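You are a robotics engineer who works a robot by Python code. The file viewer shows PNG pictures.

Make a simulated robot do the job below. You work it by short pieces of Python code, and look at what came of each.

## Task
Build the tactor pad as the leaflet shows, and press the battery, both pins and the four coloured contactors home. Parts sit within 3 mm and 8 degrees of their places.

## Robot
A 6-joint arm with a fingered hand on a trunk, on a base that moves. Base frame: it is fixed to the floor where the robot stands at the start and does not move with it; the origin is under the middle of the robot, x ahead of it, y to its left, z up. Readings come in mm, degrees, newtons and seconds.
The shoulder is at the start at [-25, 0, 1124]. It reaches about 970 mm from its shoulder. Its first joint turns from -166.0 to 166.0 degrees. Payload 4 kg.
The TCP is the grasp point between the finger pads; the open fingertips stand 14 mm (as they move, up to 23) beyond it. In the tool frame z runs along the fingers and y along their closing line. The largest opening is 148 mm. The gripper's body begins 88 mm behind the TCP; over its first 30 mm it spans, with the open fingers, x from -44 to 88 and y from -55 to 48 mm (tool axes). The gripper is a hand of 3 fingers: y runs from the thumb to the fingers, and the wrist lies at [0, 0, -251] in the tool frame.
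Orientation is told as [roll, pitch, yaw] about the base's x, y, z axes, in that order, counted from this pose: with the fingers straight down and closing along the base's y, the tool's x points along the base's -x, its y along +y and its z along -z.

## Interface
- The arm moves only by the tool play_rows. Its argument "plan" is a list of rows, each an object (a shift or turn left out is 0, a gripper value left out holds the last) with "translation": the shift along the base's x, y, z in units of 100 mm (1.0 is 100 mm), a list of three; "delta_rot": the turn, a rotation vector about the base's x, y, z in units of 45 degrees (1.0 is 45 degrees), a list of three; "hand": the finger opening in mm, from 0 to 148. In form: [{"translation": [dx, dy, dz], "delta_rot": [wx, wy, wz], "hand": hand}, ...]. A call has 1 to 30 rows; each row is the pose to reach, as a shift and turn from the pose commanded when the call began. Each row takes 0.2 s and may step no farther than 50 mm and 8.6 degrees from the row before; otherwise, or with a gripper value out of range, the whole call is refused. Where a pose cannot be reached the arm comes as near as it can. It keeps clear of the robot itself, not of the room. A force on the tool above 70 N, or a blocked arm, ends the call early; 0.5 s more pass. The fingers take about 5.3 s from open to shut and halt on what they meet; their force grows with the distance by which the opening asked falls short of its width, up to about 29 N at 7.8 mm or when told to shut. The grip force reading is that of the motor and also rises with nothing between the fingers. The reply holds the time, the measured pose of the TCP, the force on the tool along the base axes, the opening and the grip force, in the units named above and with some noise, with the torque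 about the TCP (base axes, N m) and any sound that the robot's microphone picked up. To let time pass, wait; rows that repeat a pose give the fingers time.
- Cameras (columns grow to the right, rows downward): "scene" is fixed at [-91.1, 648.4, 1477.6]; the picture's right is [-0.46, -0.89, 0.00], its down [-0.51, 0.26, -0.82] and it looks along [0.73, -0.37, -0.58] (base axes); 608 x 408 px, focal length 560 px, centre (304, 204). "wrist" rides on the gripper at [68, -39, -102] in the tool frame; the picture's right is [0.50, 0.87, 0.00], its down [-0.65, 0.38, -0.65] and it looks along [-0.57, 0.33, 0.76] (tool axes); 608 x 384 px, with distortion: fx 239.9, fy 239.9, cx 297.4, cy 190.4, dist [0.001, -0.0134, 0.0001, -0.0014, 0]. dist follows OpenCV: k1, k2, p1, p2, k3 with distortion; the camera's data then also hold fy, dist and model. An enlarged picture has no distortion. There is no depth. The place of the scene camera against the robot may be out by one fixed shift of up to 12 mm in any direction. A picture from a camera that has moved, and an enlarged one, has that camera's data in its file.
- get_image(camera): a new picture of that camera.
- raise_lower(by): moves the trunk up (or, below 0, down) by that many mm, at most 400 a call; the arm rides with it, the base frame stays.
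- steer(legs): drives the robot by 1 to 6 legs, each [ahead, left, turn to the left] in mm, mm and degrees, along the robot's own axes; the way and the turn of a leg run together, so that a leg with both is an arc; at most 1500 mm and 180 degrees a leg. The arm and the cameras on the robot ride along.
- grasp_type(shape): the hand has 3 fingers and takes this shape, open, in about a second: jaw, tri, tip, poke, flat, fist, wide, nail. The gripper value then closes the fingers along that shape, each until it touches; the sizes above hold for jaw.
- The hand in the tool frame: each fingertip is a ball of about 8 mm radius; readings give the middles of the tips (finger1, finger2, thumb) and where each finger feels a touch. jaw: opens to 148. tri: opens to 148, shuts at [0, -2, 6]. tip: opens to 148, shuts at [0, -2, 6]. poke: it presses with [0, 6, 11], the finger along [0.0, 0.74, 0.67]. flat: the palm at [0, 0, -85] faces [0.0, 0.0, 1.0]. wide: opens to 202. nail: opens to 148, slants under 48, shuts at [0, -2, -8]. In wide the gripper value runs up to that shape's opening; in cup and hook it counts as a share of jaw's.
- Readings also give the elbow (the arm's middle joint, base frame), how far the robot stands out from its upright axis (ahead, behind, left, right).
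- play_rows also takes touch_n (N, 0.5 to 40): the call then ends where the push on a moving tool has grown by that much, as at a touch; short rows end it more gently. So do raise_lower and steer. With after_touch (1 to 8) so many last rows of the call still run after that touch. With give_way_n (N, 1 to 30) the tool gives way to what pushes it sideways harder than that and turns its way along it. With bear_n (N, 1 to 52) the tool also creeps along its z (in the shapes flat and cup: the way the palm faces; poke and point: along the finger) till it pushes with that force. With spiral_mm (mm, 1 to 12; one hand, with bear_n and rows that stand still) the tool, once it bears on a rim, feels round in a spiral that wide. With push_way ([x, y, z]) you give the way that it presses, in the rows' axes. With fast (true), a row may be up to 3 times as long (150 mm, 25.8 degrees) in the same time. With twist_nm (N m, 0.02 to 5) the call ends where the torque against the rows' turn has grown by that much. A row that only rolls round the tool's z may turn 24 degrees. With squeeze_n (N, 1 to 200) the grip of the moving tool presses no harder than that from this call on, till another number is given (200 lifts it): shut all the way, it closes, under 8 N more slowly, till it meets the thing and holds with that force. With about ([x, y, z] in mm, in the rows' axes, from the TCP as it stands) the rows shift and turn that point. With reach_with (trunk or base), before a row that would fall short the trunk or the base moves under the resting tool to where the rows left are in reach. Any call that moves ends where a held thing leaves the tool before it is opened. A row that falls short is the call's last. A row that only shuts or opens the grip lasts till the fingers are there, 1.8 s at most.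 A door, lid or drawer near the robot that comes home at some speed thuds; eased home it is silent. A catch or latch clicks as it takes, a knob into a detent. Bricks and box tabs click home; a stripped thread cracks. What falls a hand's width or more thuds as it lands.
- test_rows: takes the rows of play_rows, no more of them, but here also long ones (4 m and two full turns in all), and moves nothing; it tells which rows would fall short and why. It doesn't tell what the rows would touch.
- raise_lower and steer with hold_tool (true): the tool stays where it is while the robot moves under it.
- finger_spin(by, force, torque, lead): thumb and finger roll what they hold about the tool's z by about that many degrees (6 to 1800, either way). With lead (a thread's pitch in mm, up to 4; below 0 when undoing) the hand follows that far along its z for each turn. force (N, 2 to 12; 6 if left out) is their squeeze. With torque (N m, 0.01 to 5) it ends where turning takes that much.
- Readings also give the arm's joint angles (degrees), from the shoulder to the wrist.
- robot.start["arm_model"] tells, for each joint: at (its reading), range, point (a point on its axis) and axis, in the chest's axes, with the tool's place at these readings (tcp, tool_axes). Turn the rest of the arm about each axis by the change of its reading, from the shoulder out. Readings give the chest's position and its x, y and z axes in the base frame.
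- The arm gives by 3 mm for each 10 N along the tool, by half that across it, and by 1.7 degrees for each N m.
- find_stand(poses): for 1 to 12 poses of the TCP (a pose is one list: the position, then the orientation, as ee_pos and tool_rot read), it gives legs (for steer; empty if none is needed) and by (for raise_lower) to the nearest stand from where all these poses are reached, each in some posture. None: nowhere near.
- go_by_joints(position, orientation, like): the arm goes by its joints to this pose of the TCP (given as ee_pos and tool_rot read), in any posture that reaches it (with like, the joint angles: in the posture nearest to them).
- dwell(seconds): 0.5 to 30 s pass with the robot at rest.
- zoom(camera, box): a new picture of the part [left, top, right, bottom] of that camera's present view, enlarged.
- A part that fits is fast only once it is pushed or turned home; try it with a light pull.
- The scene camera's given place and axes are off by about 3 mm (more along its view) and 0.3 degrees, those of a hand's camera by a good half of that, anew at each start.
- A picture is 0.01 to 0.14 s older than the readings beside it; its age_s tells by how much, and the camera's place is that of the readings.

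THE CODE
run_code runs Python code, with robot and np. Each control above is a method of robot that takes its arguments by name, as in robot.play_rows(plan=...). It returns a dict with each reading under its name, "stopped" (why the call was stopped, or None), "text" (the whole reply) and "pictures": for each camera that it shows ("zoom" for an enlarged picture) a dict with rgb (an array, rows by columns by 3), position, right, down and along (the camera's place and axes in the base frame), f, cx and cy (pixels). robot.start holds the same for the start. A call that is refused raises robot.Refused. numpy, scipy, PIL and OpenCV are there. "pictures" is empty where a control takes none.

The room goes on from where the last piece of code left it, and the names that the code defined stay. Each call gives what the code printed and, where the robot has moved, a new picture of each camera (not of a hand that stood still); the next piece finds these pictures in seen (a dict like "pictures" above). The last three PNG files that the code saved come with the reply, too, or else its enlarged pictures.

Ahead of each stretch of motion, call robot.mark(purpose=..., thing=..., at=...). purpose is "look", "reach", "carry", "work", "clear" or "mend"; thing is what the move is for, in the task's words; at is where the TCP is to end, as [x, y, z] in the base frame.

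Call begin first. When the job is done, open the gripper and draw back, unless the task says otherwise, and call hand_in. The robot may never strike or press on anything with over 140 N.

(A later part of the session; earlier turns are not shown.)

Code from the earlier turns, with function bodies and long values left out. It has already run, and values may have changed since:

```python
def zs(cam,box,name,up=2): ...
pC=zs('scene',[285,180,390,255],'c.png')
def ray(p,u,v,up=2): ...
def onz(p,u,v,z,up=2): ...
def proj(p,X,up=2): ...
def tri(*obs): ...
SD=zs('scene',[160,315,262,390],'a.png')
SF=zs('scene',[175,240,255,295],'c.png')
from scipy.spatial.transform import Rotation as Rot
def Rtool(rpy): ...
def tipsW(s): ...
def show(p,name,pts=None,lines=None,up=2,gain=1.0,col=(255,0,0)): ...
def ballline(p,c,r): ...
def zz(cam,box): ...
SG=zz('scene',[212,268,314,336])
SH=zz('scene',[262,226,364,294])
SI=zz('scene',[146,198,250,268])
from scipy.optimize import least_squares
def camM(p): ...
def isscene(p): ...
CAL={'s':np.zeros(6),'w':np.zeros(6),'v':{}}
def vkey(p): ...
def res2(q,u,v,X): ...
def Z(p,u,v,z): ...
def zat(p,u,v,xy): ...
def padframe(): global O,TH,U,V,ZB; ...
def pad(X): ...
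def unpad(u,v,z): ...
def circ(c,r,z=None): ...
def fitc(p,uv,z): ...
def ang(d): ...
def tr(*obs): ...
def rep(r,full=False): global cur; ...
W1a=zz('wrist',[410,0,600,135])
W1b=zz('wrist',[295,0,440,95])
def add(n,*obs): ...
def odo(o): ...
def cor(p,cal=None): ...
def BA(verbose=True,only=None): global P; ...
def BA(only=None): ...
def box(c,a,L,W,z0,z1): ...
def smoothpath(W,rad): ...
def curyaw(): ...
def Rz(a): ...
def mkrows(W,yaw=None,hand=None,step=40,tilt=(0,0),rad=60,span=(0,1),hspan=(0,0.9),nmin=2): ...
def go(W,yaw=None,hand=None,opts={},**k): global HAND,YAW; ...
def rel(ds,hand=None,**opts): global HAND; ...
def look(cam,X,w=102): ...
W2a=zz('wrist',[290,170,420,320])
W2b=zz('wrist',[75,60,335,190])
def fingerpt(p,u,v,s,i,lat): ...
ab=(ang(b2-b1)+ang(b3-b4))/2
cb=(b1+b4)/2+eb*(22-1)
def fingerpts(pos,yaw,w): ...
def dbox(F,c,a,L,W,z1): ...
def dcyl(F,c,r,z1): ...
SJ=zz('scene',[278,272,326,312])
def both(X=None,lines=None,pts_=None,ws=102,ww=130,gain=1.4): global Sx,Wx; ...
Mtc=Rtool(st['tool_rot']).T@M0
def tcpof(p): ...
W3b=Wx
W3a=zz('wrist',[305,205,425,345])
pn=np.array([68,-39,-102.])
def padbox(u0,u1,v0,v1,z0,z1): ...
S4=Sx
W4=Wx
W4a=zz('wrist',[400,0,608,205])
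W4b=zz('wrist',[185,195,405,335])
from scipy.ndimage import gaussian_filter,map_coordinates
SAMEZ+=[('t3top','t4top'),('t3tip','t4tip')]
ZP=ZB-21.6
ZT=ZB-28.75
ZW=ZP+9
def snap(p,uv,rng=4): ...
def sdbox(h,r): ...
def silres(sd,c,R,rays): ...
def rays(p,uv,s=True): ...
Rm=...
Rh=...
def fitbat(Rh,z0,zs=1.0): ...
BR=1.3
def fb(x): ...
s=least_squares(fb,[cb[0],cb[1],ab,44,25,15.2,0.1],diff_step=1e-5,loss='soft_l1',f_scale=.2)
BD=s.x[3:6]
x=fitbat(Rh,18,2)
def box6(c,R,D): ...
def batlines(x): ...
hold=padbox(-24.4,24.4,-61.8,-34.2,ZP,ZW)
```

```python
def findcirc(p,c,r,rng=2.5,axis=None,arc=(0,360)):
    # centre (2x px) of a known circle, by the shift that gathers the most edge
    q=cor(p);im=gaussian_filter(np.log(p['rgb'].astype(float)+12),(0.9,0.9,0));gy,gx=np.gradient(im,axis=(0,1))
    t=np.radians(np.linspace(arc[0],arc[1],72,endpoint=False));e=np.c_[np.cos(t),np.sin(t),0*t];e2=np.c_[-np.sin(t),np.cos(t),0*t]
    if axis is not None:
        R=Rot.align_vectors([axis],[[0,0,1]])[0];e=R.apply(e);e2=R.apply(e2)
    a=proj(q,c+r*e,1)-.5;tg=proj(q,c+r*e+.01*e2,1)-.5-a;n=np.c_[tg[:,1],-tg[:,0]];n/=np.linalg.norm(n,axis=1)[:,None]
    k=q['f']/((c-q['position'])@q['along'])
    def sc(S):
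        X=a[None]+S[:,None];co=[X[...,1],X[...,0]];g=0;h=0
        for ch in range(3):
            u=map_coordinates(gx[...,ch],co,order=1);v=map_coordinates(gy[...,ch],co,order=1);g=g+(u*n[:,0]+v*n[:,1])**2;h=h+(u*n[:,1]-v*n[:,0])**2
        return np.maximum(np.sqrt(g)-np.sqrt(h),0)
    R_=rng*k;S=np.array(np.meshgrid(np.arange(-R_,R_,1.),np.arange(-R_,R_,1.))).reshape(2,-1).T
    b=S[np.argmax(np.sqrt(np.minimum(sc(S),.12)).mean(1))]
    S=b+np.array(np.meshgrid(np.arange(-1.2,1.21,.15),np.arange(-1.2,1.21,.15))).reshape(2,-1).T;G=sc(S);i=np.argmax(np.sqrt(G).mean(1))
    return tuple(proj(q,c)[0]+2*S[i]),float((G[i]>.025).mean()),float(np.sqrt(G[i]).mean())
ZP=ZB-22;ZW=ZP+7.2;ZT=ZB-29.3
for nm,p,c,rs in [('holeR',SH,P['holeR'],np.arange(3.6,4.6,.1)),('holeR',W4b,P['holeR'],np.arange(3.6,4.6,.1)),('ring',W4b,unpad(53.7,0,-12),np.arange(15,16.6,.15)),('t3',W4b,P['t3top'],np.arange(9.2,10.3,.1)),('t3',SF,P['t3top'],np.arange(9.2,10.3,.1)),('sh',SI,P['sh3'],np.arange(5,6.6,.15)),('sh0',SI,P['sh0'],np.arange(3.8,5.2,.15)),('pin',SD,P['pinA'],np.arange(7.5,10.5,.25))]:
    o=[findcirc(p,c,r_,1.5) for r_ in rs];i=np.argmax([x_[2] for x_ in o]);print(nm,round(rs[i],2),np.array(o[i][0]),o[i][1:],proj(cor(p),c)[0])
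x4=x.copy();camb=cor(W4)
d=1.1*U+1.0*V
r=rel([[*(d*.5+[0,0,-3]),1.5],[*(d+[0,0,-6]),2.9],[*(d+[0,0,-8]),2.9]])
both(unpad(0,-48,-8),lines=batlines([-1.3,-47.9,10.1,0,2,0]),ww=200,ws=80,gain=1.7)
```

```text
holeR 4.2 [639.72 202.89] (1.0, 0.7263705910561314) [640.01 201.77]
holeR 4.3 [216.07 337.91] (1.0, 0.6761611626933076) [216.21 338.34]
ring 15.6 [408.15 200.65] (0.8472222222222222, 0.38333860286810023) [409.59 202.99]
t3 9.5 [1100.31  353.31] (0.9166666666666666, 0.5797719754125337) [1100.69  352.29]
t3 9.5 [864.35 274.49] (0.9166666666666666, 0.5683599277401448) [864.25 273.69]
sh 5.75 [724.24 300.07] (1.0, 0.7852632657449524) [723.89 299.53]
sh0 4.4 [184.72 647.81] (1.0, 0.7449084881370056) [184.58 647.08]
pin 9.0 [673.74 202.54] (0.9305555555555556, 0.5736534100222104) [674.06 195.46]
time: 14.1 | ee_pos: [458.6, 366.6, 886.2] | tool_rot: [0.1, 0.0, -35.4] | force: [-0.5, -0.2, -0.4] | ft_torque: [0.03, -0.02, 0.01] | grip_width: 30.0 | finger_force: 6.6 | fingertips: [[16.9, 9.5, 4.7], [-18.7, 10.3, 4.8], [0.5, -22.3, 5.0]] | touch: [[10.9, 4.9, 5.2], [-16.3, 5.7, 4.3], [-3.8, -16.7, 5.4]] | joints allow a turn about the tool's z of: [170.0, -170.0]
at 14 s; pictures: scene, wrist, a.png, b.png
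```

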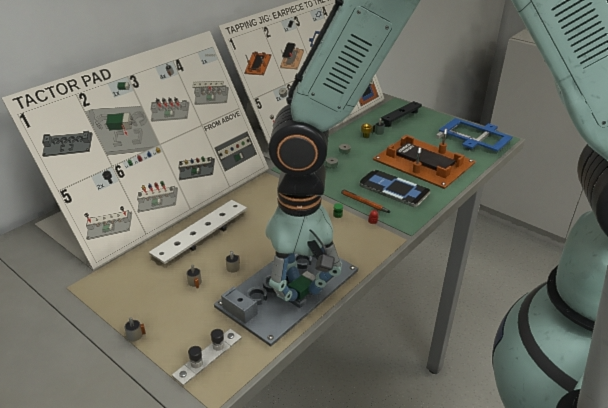

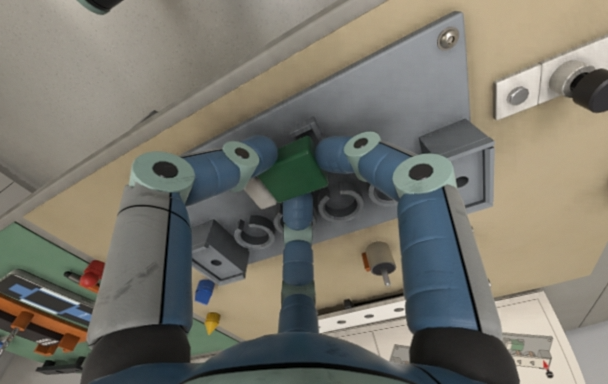

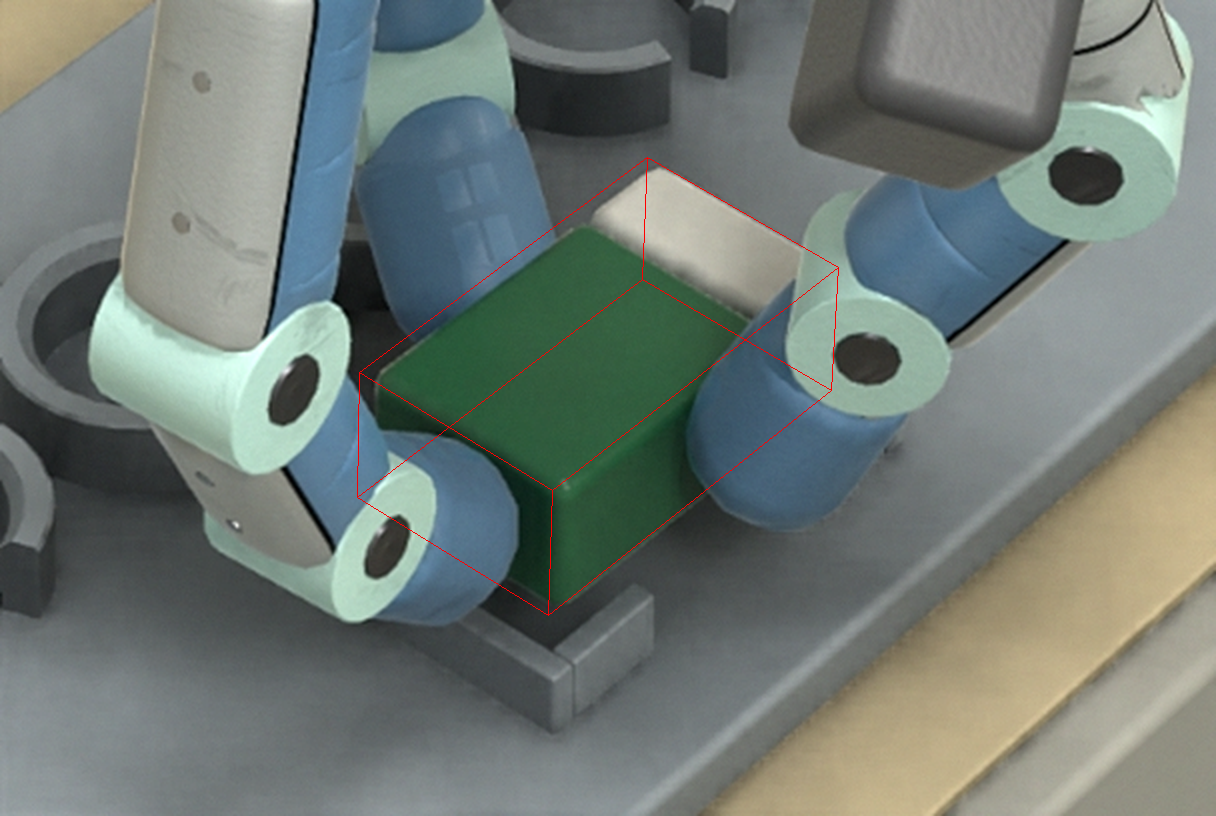

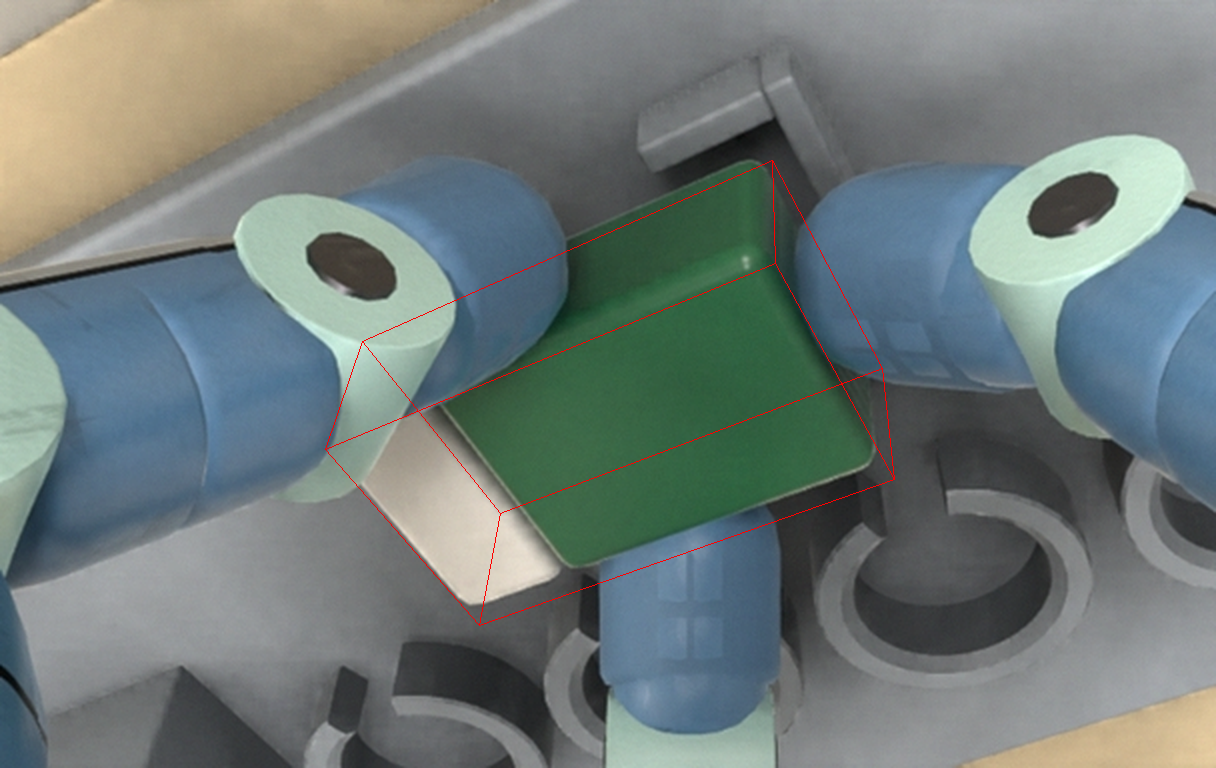

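```python
import time
ZR=ZB-12
PITCH=35.85
for i in range(4):
    c=unpad((i-1.5)*PITCH,0,-12)
    for p in (SG,SH,W1a,W2a,W3a,W4,W4b):
        q=proj(cor(p),circ(c,15.6))
        if q.min()>0 and q[:,0].max()<1216 and q[:,1].max()<p['rgb'].shape[0]*2:
            uv,fr,sc=findcirc(p,c,15.6,1.0)
            if fr>0.6: add('ring%d'%i,(p,*uv));print(i,round(fr,2),pad(Z(p,*uv,ZR)))
LM={'holeL':4.25,'holeR':4.25,'t3top':9.5,'sh0':4.4,'sh5':4.4,**{'sh%d'%i:5.75 for i in range(1,5)},**{'ring%d'%i:15.6 for i in range(4)}}
BA(['ring0','ring1','ring2','ring3']);print([pad(P['ring%d'%i]) for i in range(4)])
def locate(keep=True,quiet=False):
    p0=robot.get_image(camera='wrist')['pictures']['wrist'];k=vkey(p0);R=Rtool(cur['tool_rot']);p0['M']=camM(p0)
    pri=np.r_[p0['M'].T@(np.array(cur['ee_pos'])+R@pn-p0['position'])/2,0,0,0];CAL['v'][k]=pri.copy();ob=[]
    for n,r_ in LM.items():
        q=proj(cor(p0),circ(P[n],r_),1);d=P[n]-p0['position']
        if d@p0['along']>20 and np.linalg.norm(d)<360 and q.min()>3 and q[:,0].max()<605 and q[:,1].max()<335:
            p=look('wrist',P[n],max(102,1.9*np.ptp(q[:,1])+25,np.ptp(q[:,0])+25));uv,fr,sc=findcirc(p,P[n],r_,2.3)
            if fr>(0.5 if r_>12 else 0.75): ob.append((n,p,uv))
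    def f(v,ob):
        CAL['v'][k]=v;return np.concatenate([(v-pri)/[.7,.7,.7,.08,.08,.08]]+[res2(cor(p),*uv,P[n])/.15 for n,p,uv in ob])
    s=least_squares(f,pri,loss='cauchy',f_scale=2,args=(ob,));e=np.linalg.norm(s.fun[6:].reshape(-1,3),axis=1)*.15
    if not quiet: print('locate',[(o[0],round(float(x),2)) for o,x in zip(ob,e)])
    ob=[o for o,x in zip(ob,e) if x<.6];s=least_squares(f,s.x,args=(ob,));CAL['v'][k]=s.x
    if keep and len(ob)>=3:
        for n,p,uv in ob: add(n,(p,*uv))
    q=cor(p0);Rw=q['M']@Rot.from_rotvec(np.radians(CAL['w'][3:])).as_matrix().T
    tcp=q['position']-Rw@CAL['w'][:3]-Rw@Mtc.T@pn
    print('n',len(ob),'dv',s.x,'tcp',tcp,'ee',cur['ee_pos']);q['tcp']=tcp;return q
t0=time.time();q5=locate();print(time.time()-t0)
ZP=ZB-22
x4=fitbat(np.concatenate([rays(S4,[(400,297),(500,232),(620,147),(700,141),(780,190),(570,543),(680,463),(505,537),(364,345)]),rays(W4,[(600,286),(740,220),(620,616),(860,526),(510,655),(400,558),(470,640),(890,470)])]),18,2);camb=cor(W4)
def moved(X,qa,qb): return qb['position']+qb['M']@qa['M'].T@(X-qa['position'])
cB=moved(unpad(x4[0],x4[1],x4[2]+ZP-ZB+BD[2]/2),camb,q5);print(pad(cB),cB[2]-BD[2]/2-ZP)
x5=fitbat(np.concatenate([rays(Sx,[(410,347),(500,282),(620,194),(700,184),(780,230),(580,589),(680,510),(515,582),(376,395)]),rays(Wx,[(590,230),(730,166),(600,563),(850,473),(500,598),(380,508),(450,586),(872,420)])]),10,2)
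```

```text
0 0.75 [-54.17  -0.57 -12.  ]
0 0.93 [-53.46   0.24 -12.  ]
0 0.97 [-52.88  -0.3  -12.  ]
0 0.96 [-52.88  -0.11 -12.  ]
1 0.89 [-18.5   -0.65 -12.  ]
1 0.89 [-18.53  -0.62 -12.  ]
1 0.79 [-17.54  -0.   -12.  ]
1 0.97 [-17.06  -0.35 -12.  ]
1 0.97 [-16.87  -0.19 -12.  ]
1 0.86 [-17.93  -0.56 -12.  ]
2 0.89 [ 17.38  -0.63 -12.  ]
2 0.78 [ 18.27   0.18 -12.  ]
2 0.97 [ 18.72  -0.33 -12.  ]
2 0.99 [ 18.96  -0.23 -12.  ]
3 0.89 [ 53.3   -0.53 -12.  ]
3 0.89 [ 53.92   0.26 -12.  ]
3 0.68 [ 54.2   -0.24 -12.  ]
3 0.85 [ 53.55  -0.53 -12.  ]
cost 27.0 scene [-0.19  5.4  -2.84  0.03  0.39 -0.06] wrist [-1.13 -0.56  0.23  0.24 -0.12 -0.18] odo [ 1.55  0.54 -0.06] 
sd [2.2  1.28 2.34 0.08 0.13 0.09 0.77 0.73 0.76 0.08 0.1  0.11 1.13 1.61 0.12] known [1.53 0.28 1.08 0.89 0.74 1.   0.44 0.95 1.34]
pad [507.89 375.18 881.91] 22.065366839670226 175.64600803411102
ring0 [487.58 425.   869.45] [0.06 0.2  0.04 0.09]
ring1 [501.02 391.8  869.35] [0.06 0.06 0.06 0.05 0.08 0.09]
ring2 [514.51 358.56 869.33] [0.04 0.13 0.03 0.04]
ring3 [527.97 325.33 869.48] [0.04 0.25 0.04 0.06]
[array([-53.81,  -0.1 , -12.46]), array([-17.99,  -0.12, -12.55]), array([ 17.89,  -0.11, -12.57]), array([ 53.74,  -0.11, -12.43])]
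locate [('holeR', 0.18), ('t3top', 0.11), ('sh2', 0.09), ('sh3', 0.02), ('sh4', 0.03), ('ring1', 0.09), ('ring3', 0.19)]
n 7 dv [ 0.16  0.81  0.24 -0.04 -0.08  0.06] tcp [460.2  366.63 886.3 ] ee [458.6, 366.6, 886.2]
14.324029684066772
[ -2.58 -49.54  18.33  -0.25   2.11  -2.88] sd [0.21 0.22 0.3  1.06 0.48 0.39] [ 0.36 -0.87 -0.04 -0.15 -0.36  0.09  0.11 -0.21  0.59 -0.45  1.82  0.2   0.5   0.04  0.1   0.51 -0.11  0.17]
[ -0.41 -48.49  -3.77] 9.930948990415459
[  0.22 -47.98   9.19  -0.65   2.32   0.03] sd [0.24 0.25 0.35 1.36 0.62 0.5 ] [ 0.98 -0.38  0.21  0.18 -0.39  1.3  -0.78 -0.41  1.48  0.17  2.22 -1.39  1.    0.43 -0.53  0.36 -0.62 -0.4 ]
at 14 s; pictures: 112_zoom.png, 114_zoom.png, 116_zoom.png
```

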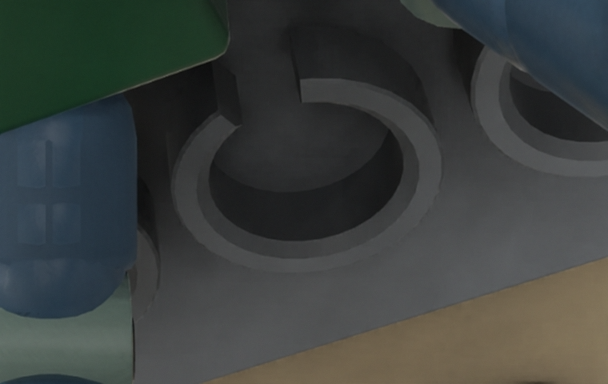

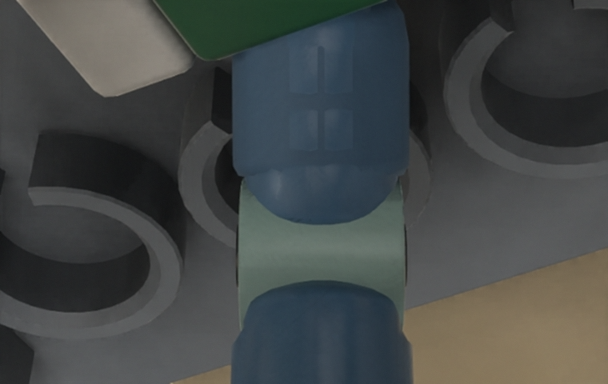

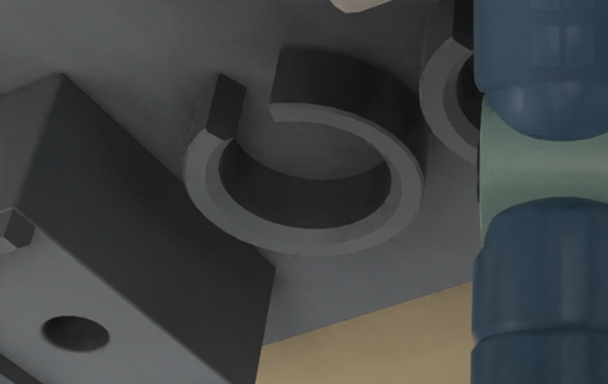

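```python
d=-1.1*U+0.3*V
r=rel([d+[0,0,-z] for z in (1,3,5,7,8.5,10,11)],touch_n=4)
both(unpad(0,-48,-8),lines=batlines([-1.3,-47.9,0,0,0,0]),ww=200,ws=80,gain=1.7)
```

```text
time: 15.5 | ee_pos: [458.5, 368.6, 882.9] | tool_rot: [0.1, 0.0, -35.4] | force: [-0.7, 0.4, 1.1] | ft_torque: [0.03, 0.01, -0.02] | grip_width: 29.2 | finger_force: 8.2 | fingertips: [[16.9, 9.5, 4.7], [-18.1, 10.2, 4.5], [0.5, -22.3, 5.0]] | touch: [[12.2, 5.1, 6.3], [-15.4, 6.2, 4.5], [-2.6, -17.5, 5.0]] | joints allow a turn about the tool's z of: [170.0, -170.0] | stopped in row 5: the force on the tool changed by as much as was asked; the commanded pose now lies on the row's line, as far along as the tool got
at 15 s; pictures: scene, wrist, a.png, b.png
```

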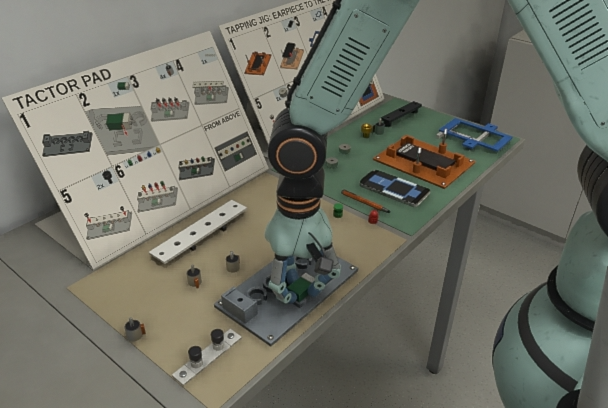

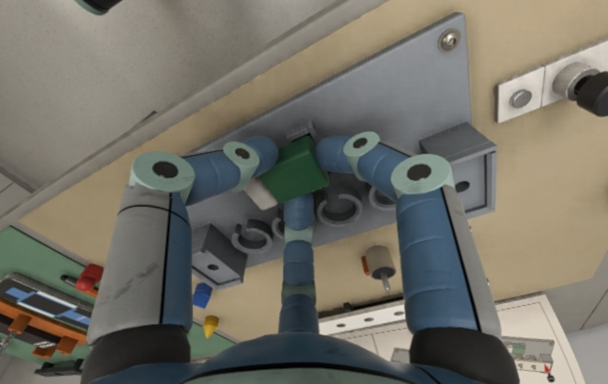

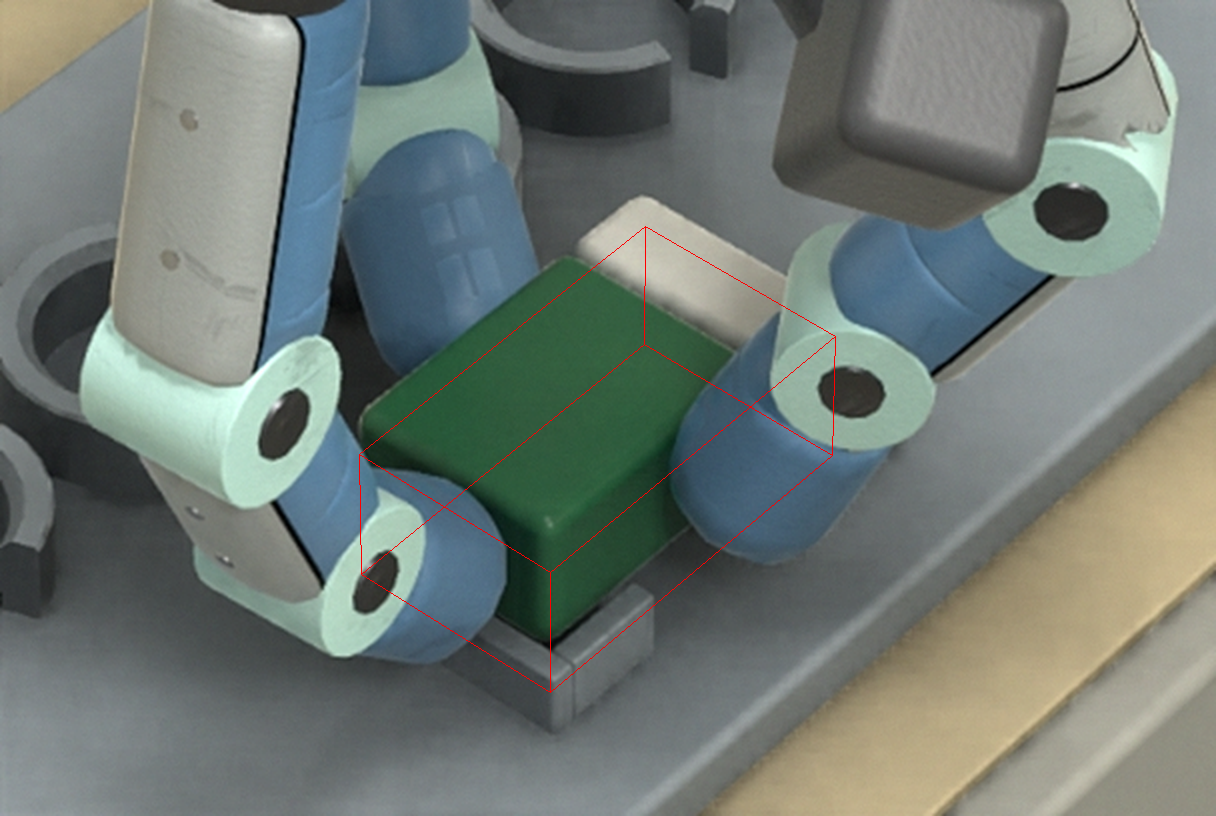

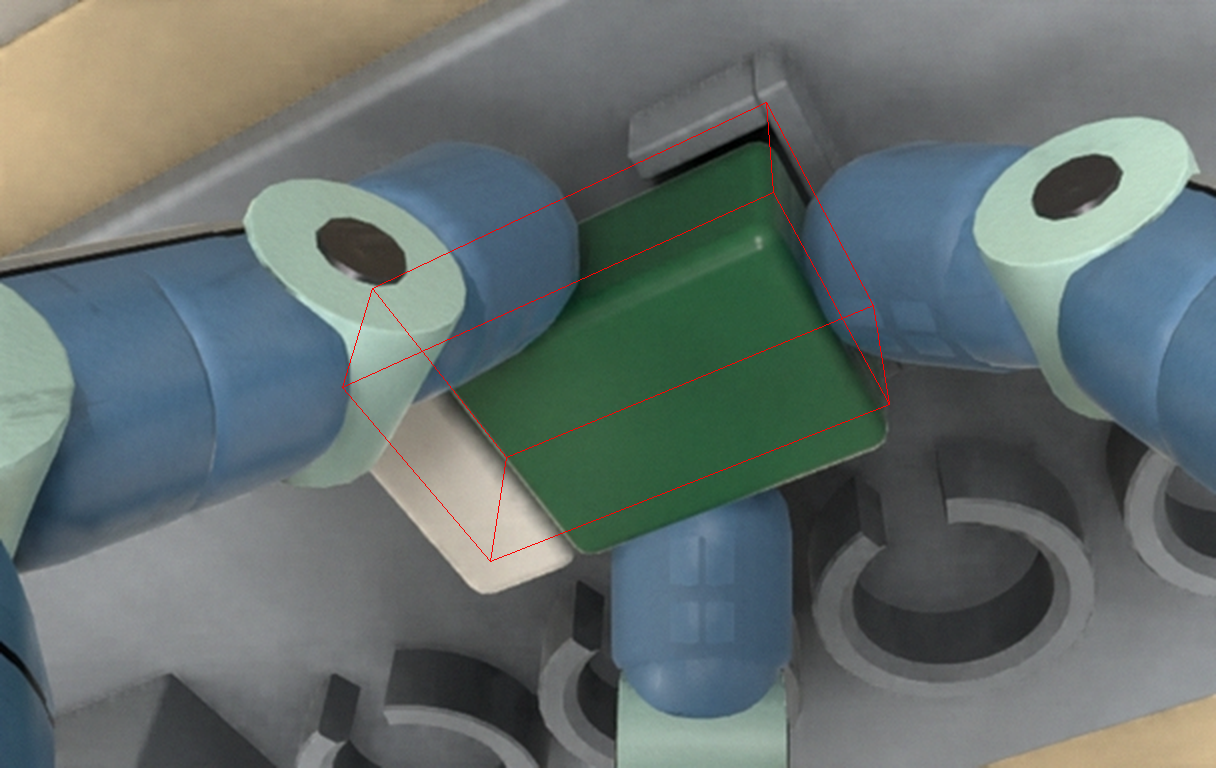

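```python
q6=locate()
cB=moved(unpad(x4[0],x4[1],x4[2]+ZP-ZB+BD[2]/2),camb,q6);print(pad(cB),cB[2]-BD[2]/2-ZP)
x6=fitbat(np.concatenate([rays(Sx,[(385,390),(545,270),(605,221),(690,219),(765,262),(570,622),(680,535),(515,617),(361,430)]),rays(Wx,[(600,214),(740,148),(610,549),(860,455),(510,588),(390,491),(465,577),(885,400)])]),6,2)
hold=padbox(-24.3,24.6,-61.6,-34.1,ZP,ZP+7.2)
show(cor(Sx),'a.png',None,batlines(x6)[:1]+hold[1:2],gain=1.7);show(cor(Wx),'b.png',None,batlines(x6)[:1]+hold[1:2],gain=1.7)
```

```text
locate [('holeL', 0.3), ('holeR', 0.24), ('t3top', 0.07), ('sh2', 0.03), ('sh3', 0.06), ('sh4', 0.05), ('ring1', 0.3), ('ring3', 0.2)]
n 8 dv [ 0.73 -0.07  1.42 -0.   -0.    0.  ] tcp [460.33 367.89 882.21] ee [458.5, 368.6, 882.9]
[ -1.54 -47.89  -7.87] 5.834629069911557
[ -1.28 -47.27   5.47  -0.99   0.73   0.17] sd [0.21 0.24 0.33 1.51 0.7  0.57] [ 1.24 -1.54  0.63  0.01 -0.69  1.99 -0.81 -0.58  1.56  0.09  2.12 -1.54  0.87  0.49 -0.31  0.81 -0.35 -0.26]
at 15 s; pictures: a.png, b.png
```

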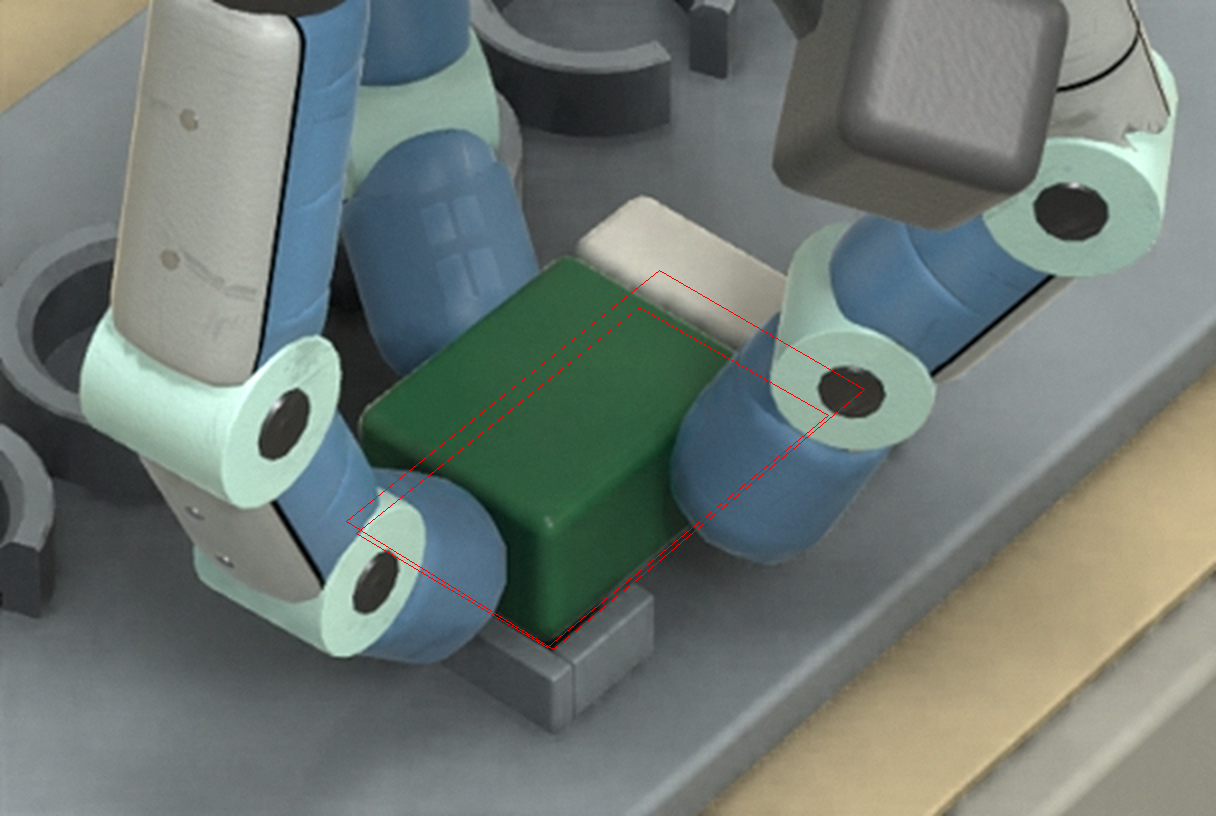

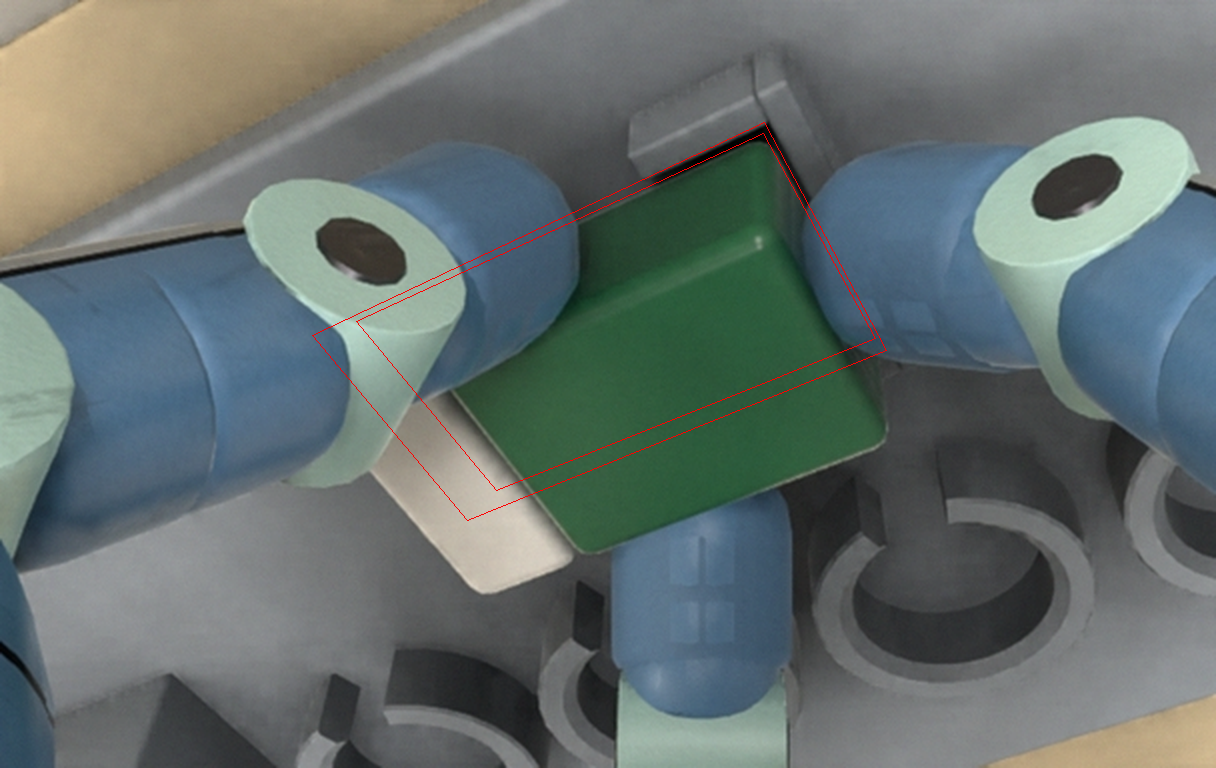

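```python
robot.mark(purpose='work',thing='battery',at=[459,368,877])
r=rel([[0,0,-z] for z in (1.5,3,4.5,6,7.5,9,10)],touch_n=14)
both(unpad(0,-48,-8),lines=batlines([-1.3,-47.9,0,0,0,0]),ww=200,ws=80,gain=1.7)
```

```text
time: 17.4 | ee_pos: [459.3, 368.9, 880.5] | tool_rot: [0.2, 0.1, -35.6] | force: [-2.6, 2.0, 1.9] | ft_torque: [-0.04, 0.06, -0.09] | grip_width: 29.2 | finger_force: 10.2 | fingertips: [[15.6, 8.0, 5.4], [-17.5, 10.8, 4.9], [0.5, -22.3, 5.0]] | touch: [[14.4, 4.8, 7.9], [-15.5, 5.9, 5.3], [-3.0, -16.9, 4.5]] | joints allow a turn about the tool's z of: [170.0, -170.0] | stopped in row 7: the force on the tool changed by as much as was asked; the commanded pose now lies on the row's line, as far along as the tool got
at 17 s; pictures: scene, wrist, a.png, b.png
```

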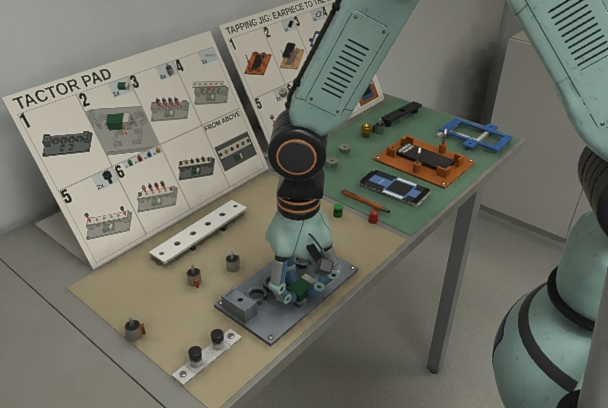

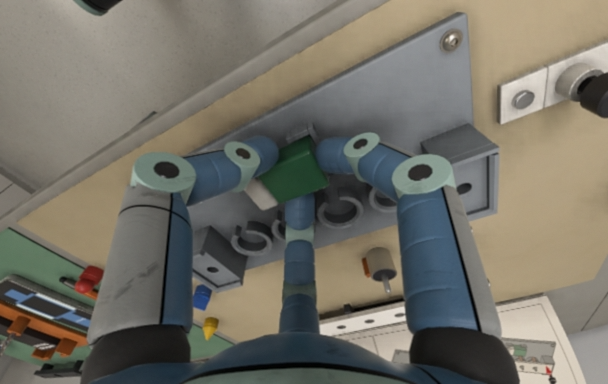

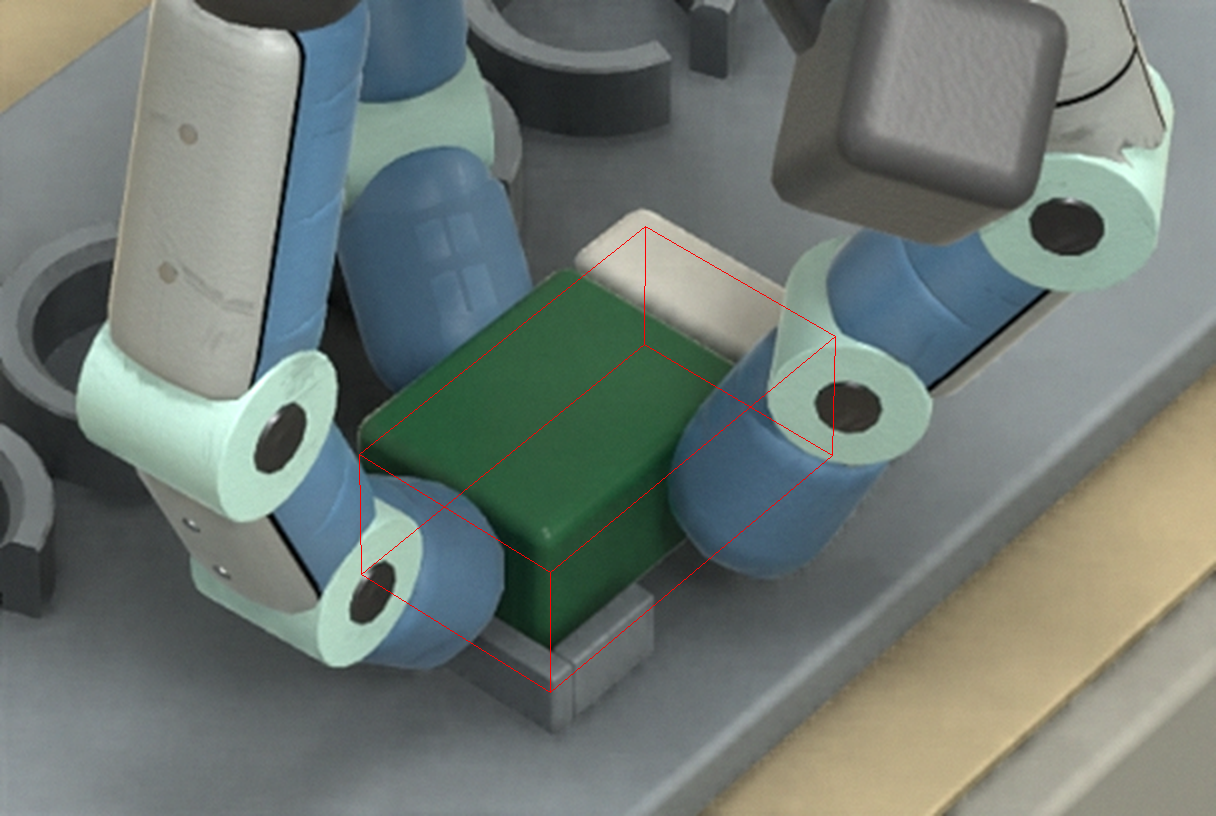

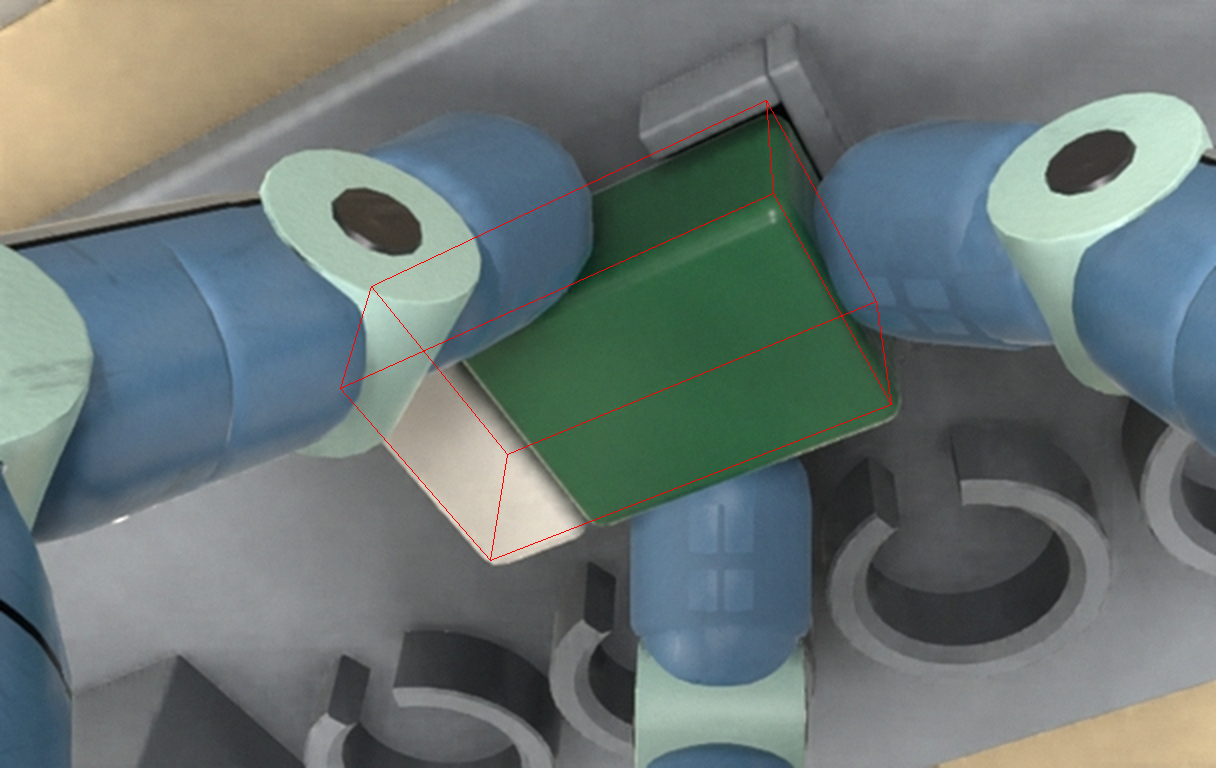

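```python
def rows_(L):
    return [dict(translation=[float(x)/100 for x in d],**({} if h is None else {'hand':float(h)})) for d,h in L]
z=np.array([0,0,1.])
r=robot.play_rows(plan=rows_([(0*z,37),(7*z,37),(16*z+1*U,37),(20*z+4*U,0),(20*z+8*U,0),(19.5*z+10.5*U,0),(19*z+10.5*U,0),(18*z+10.5*U,0)]));HAND=0;rep(r)
both(unpad(0,-48,-2),lines=batlines([-1.3,-47.9,0,0,0,0]),ww=200,ws=80,gain=1.7)
```

```text
time: 20.4 | ee_pos: [463.6, 359.0, 898.1] | tool_rot: [0.1, 0.2, -35.3] | force: [1.3, -0.7, 2.9] | ft_torque: [0.03, -0.07, -0.02] | grip_width: 0.0 | finger_force: 2.5 | fingertips: [[7.0, 4.9, 6.8], [-6.9, 4.0, 7.7], [-0.6, -7.2, 6.5]] | touch: [-, [-2.4, 2.6, 12.0], -] | joints allow a turn about the tool's z of: [170.0, -170.0]
at 20 s; pictures: scene, wrist, a.png, b.png
```

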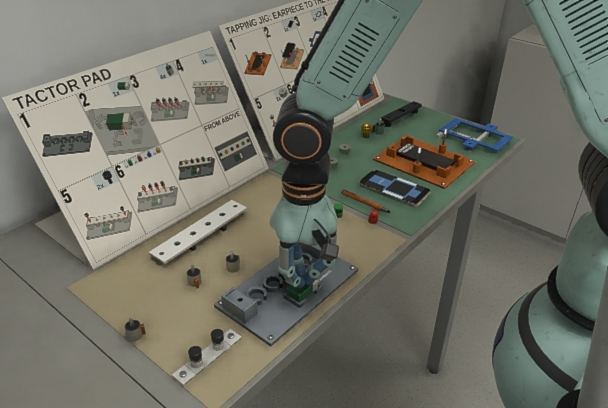

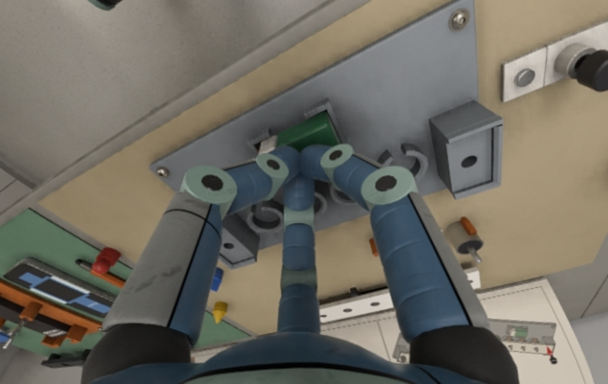

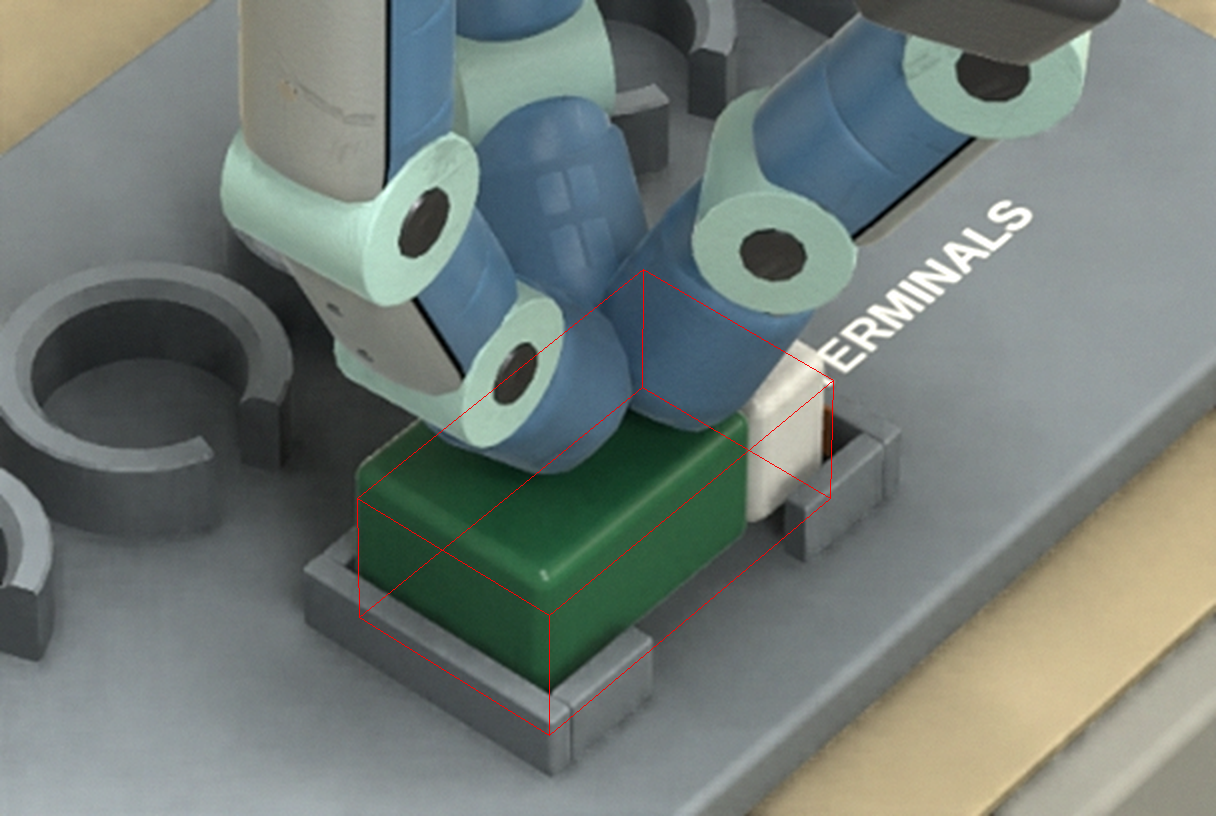

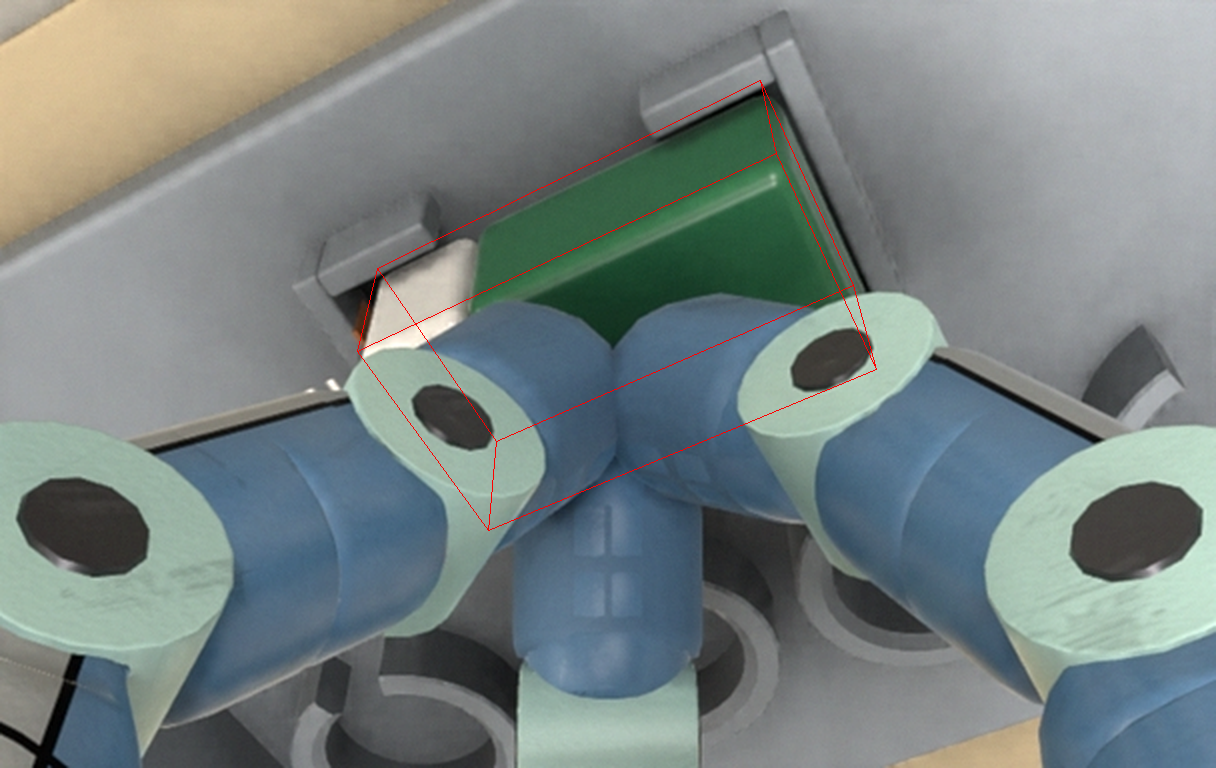

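```python
robot.mark(purpose='work',thing='battery',at=[463.6,359,888])
r=rel([[0,0,-z_] for z_ in (4,7,9,11,13,15,17,19,21,23,24)],touch_n=28)
both(unpad(0,-48,-2),lines=batlines([-1.3,-47.9,0,0,0,0]),ww=200,ws=80,gain=1.7)
```

```text
time: 22.5 | ee_pos: [463.9, 358.4, 893.6] | tool_rot: [0.1, 0.2, -35.3] | force: [0.2, 0.6, 0.9] | ft_torque: [-0.01, -0.02, -0.02] | grip_width: 0.0 | finger_force: 10.3 | fingertips: [[6.1, 4.5, 5.0], [-6.0, 4.1, 7.3], [0.2, -6.2, 5.7]] | joints allow a turn about the tool's z of: [170.0, -170.0] | heard: snap | stopped in row 8: the force on the tool changed by as much as was asked; the commanded pose now lies on the row's line, as far along as the tool got
at 23 s; pictures: scene, wrist, a.png, b.png
```

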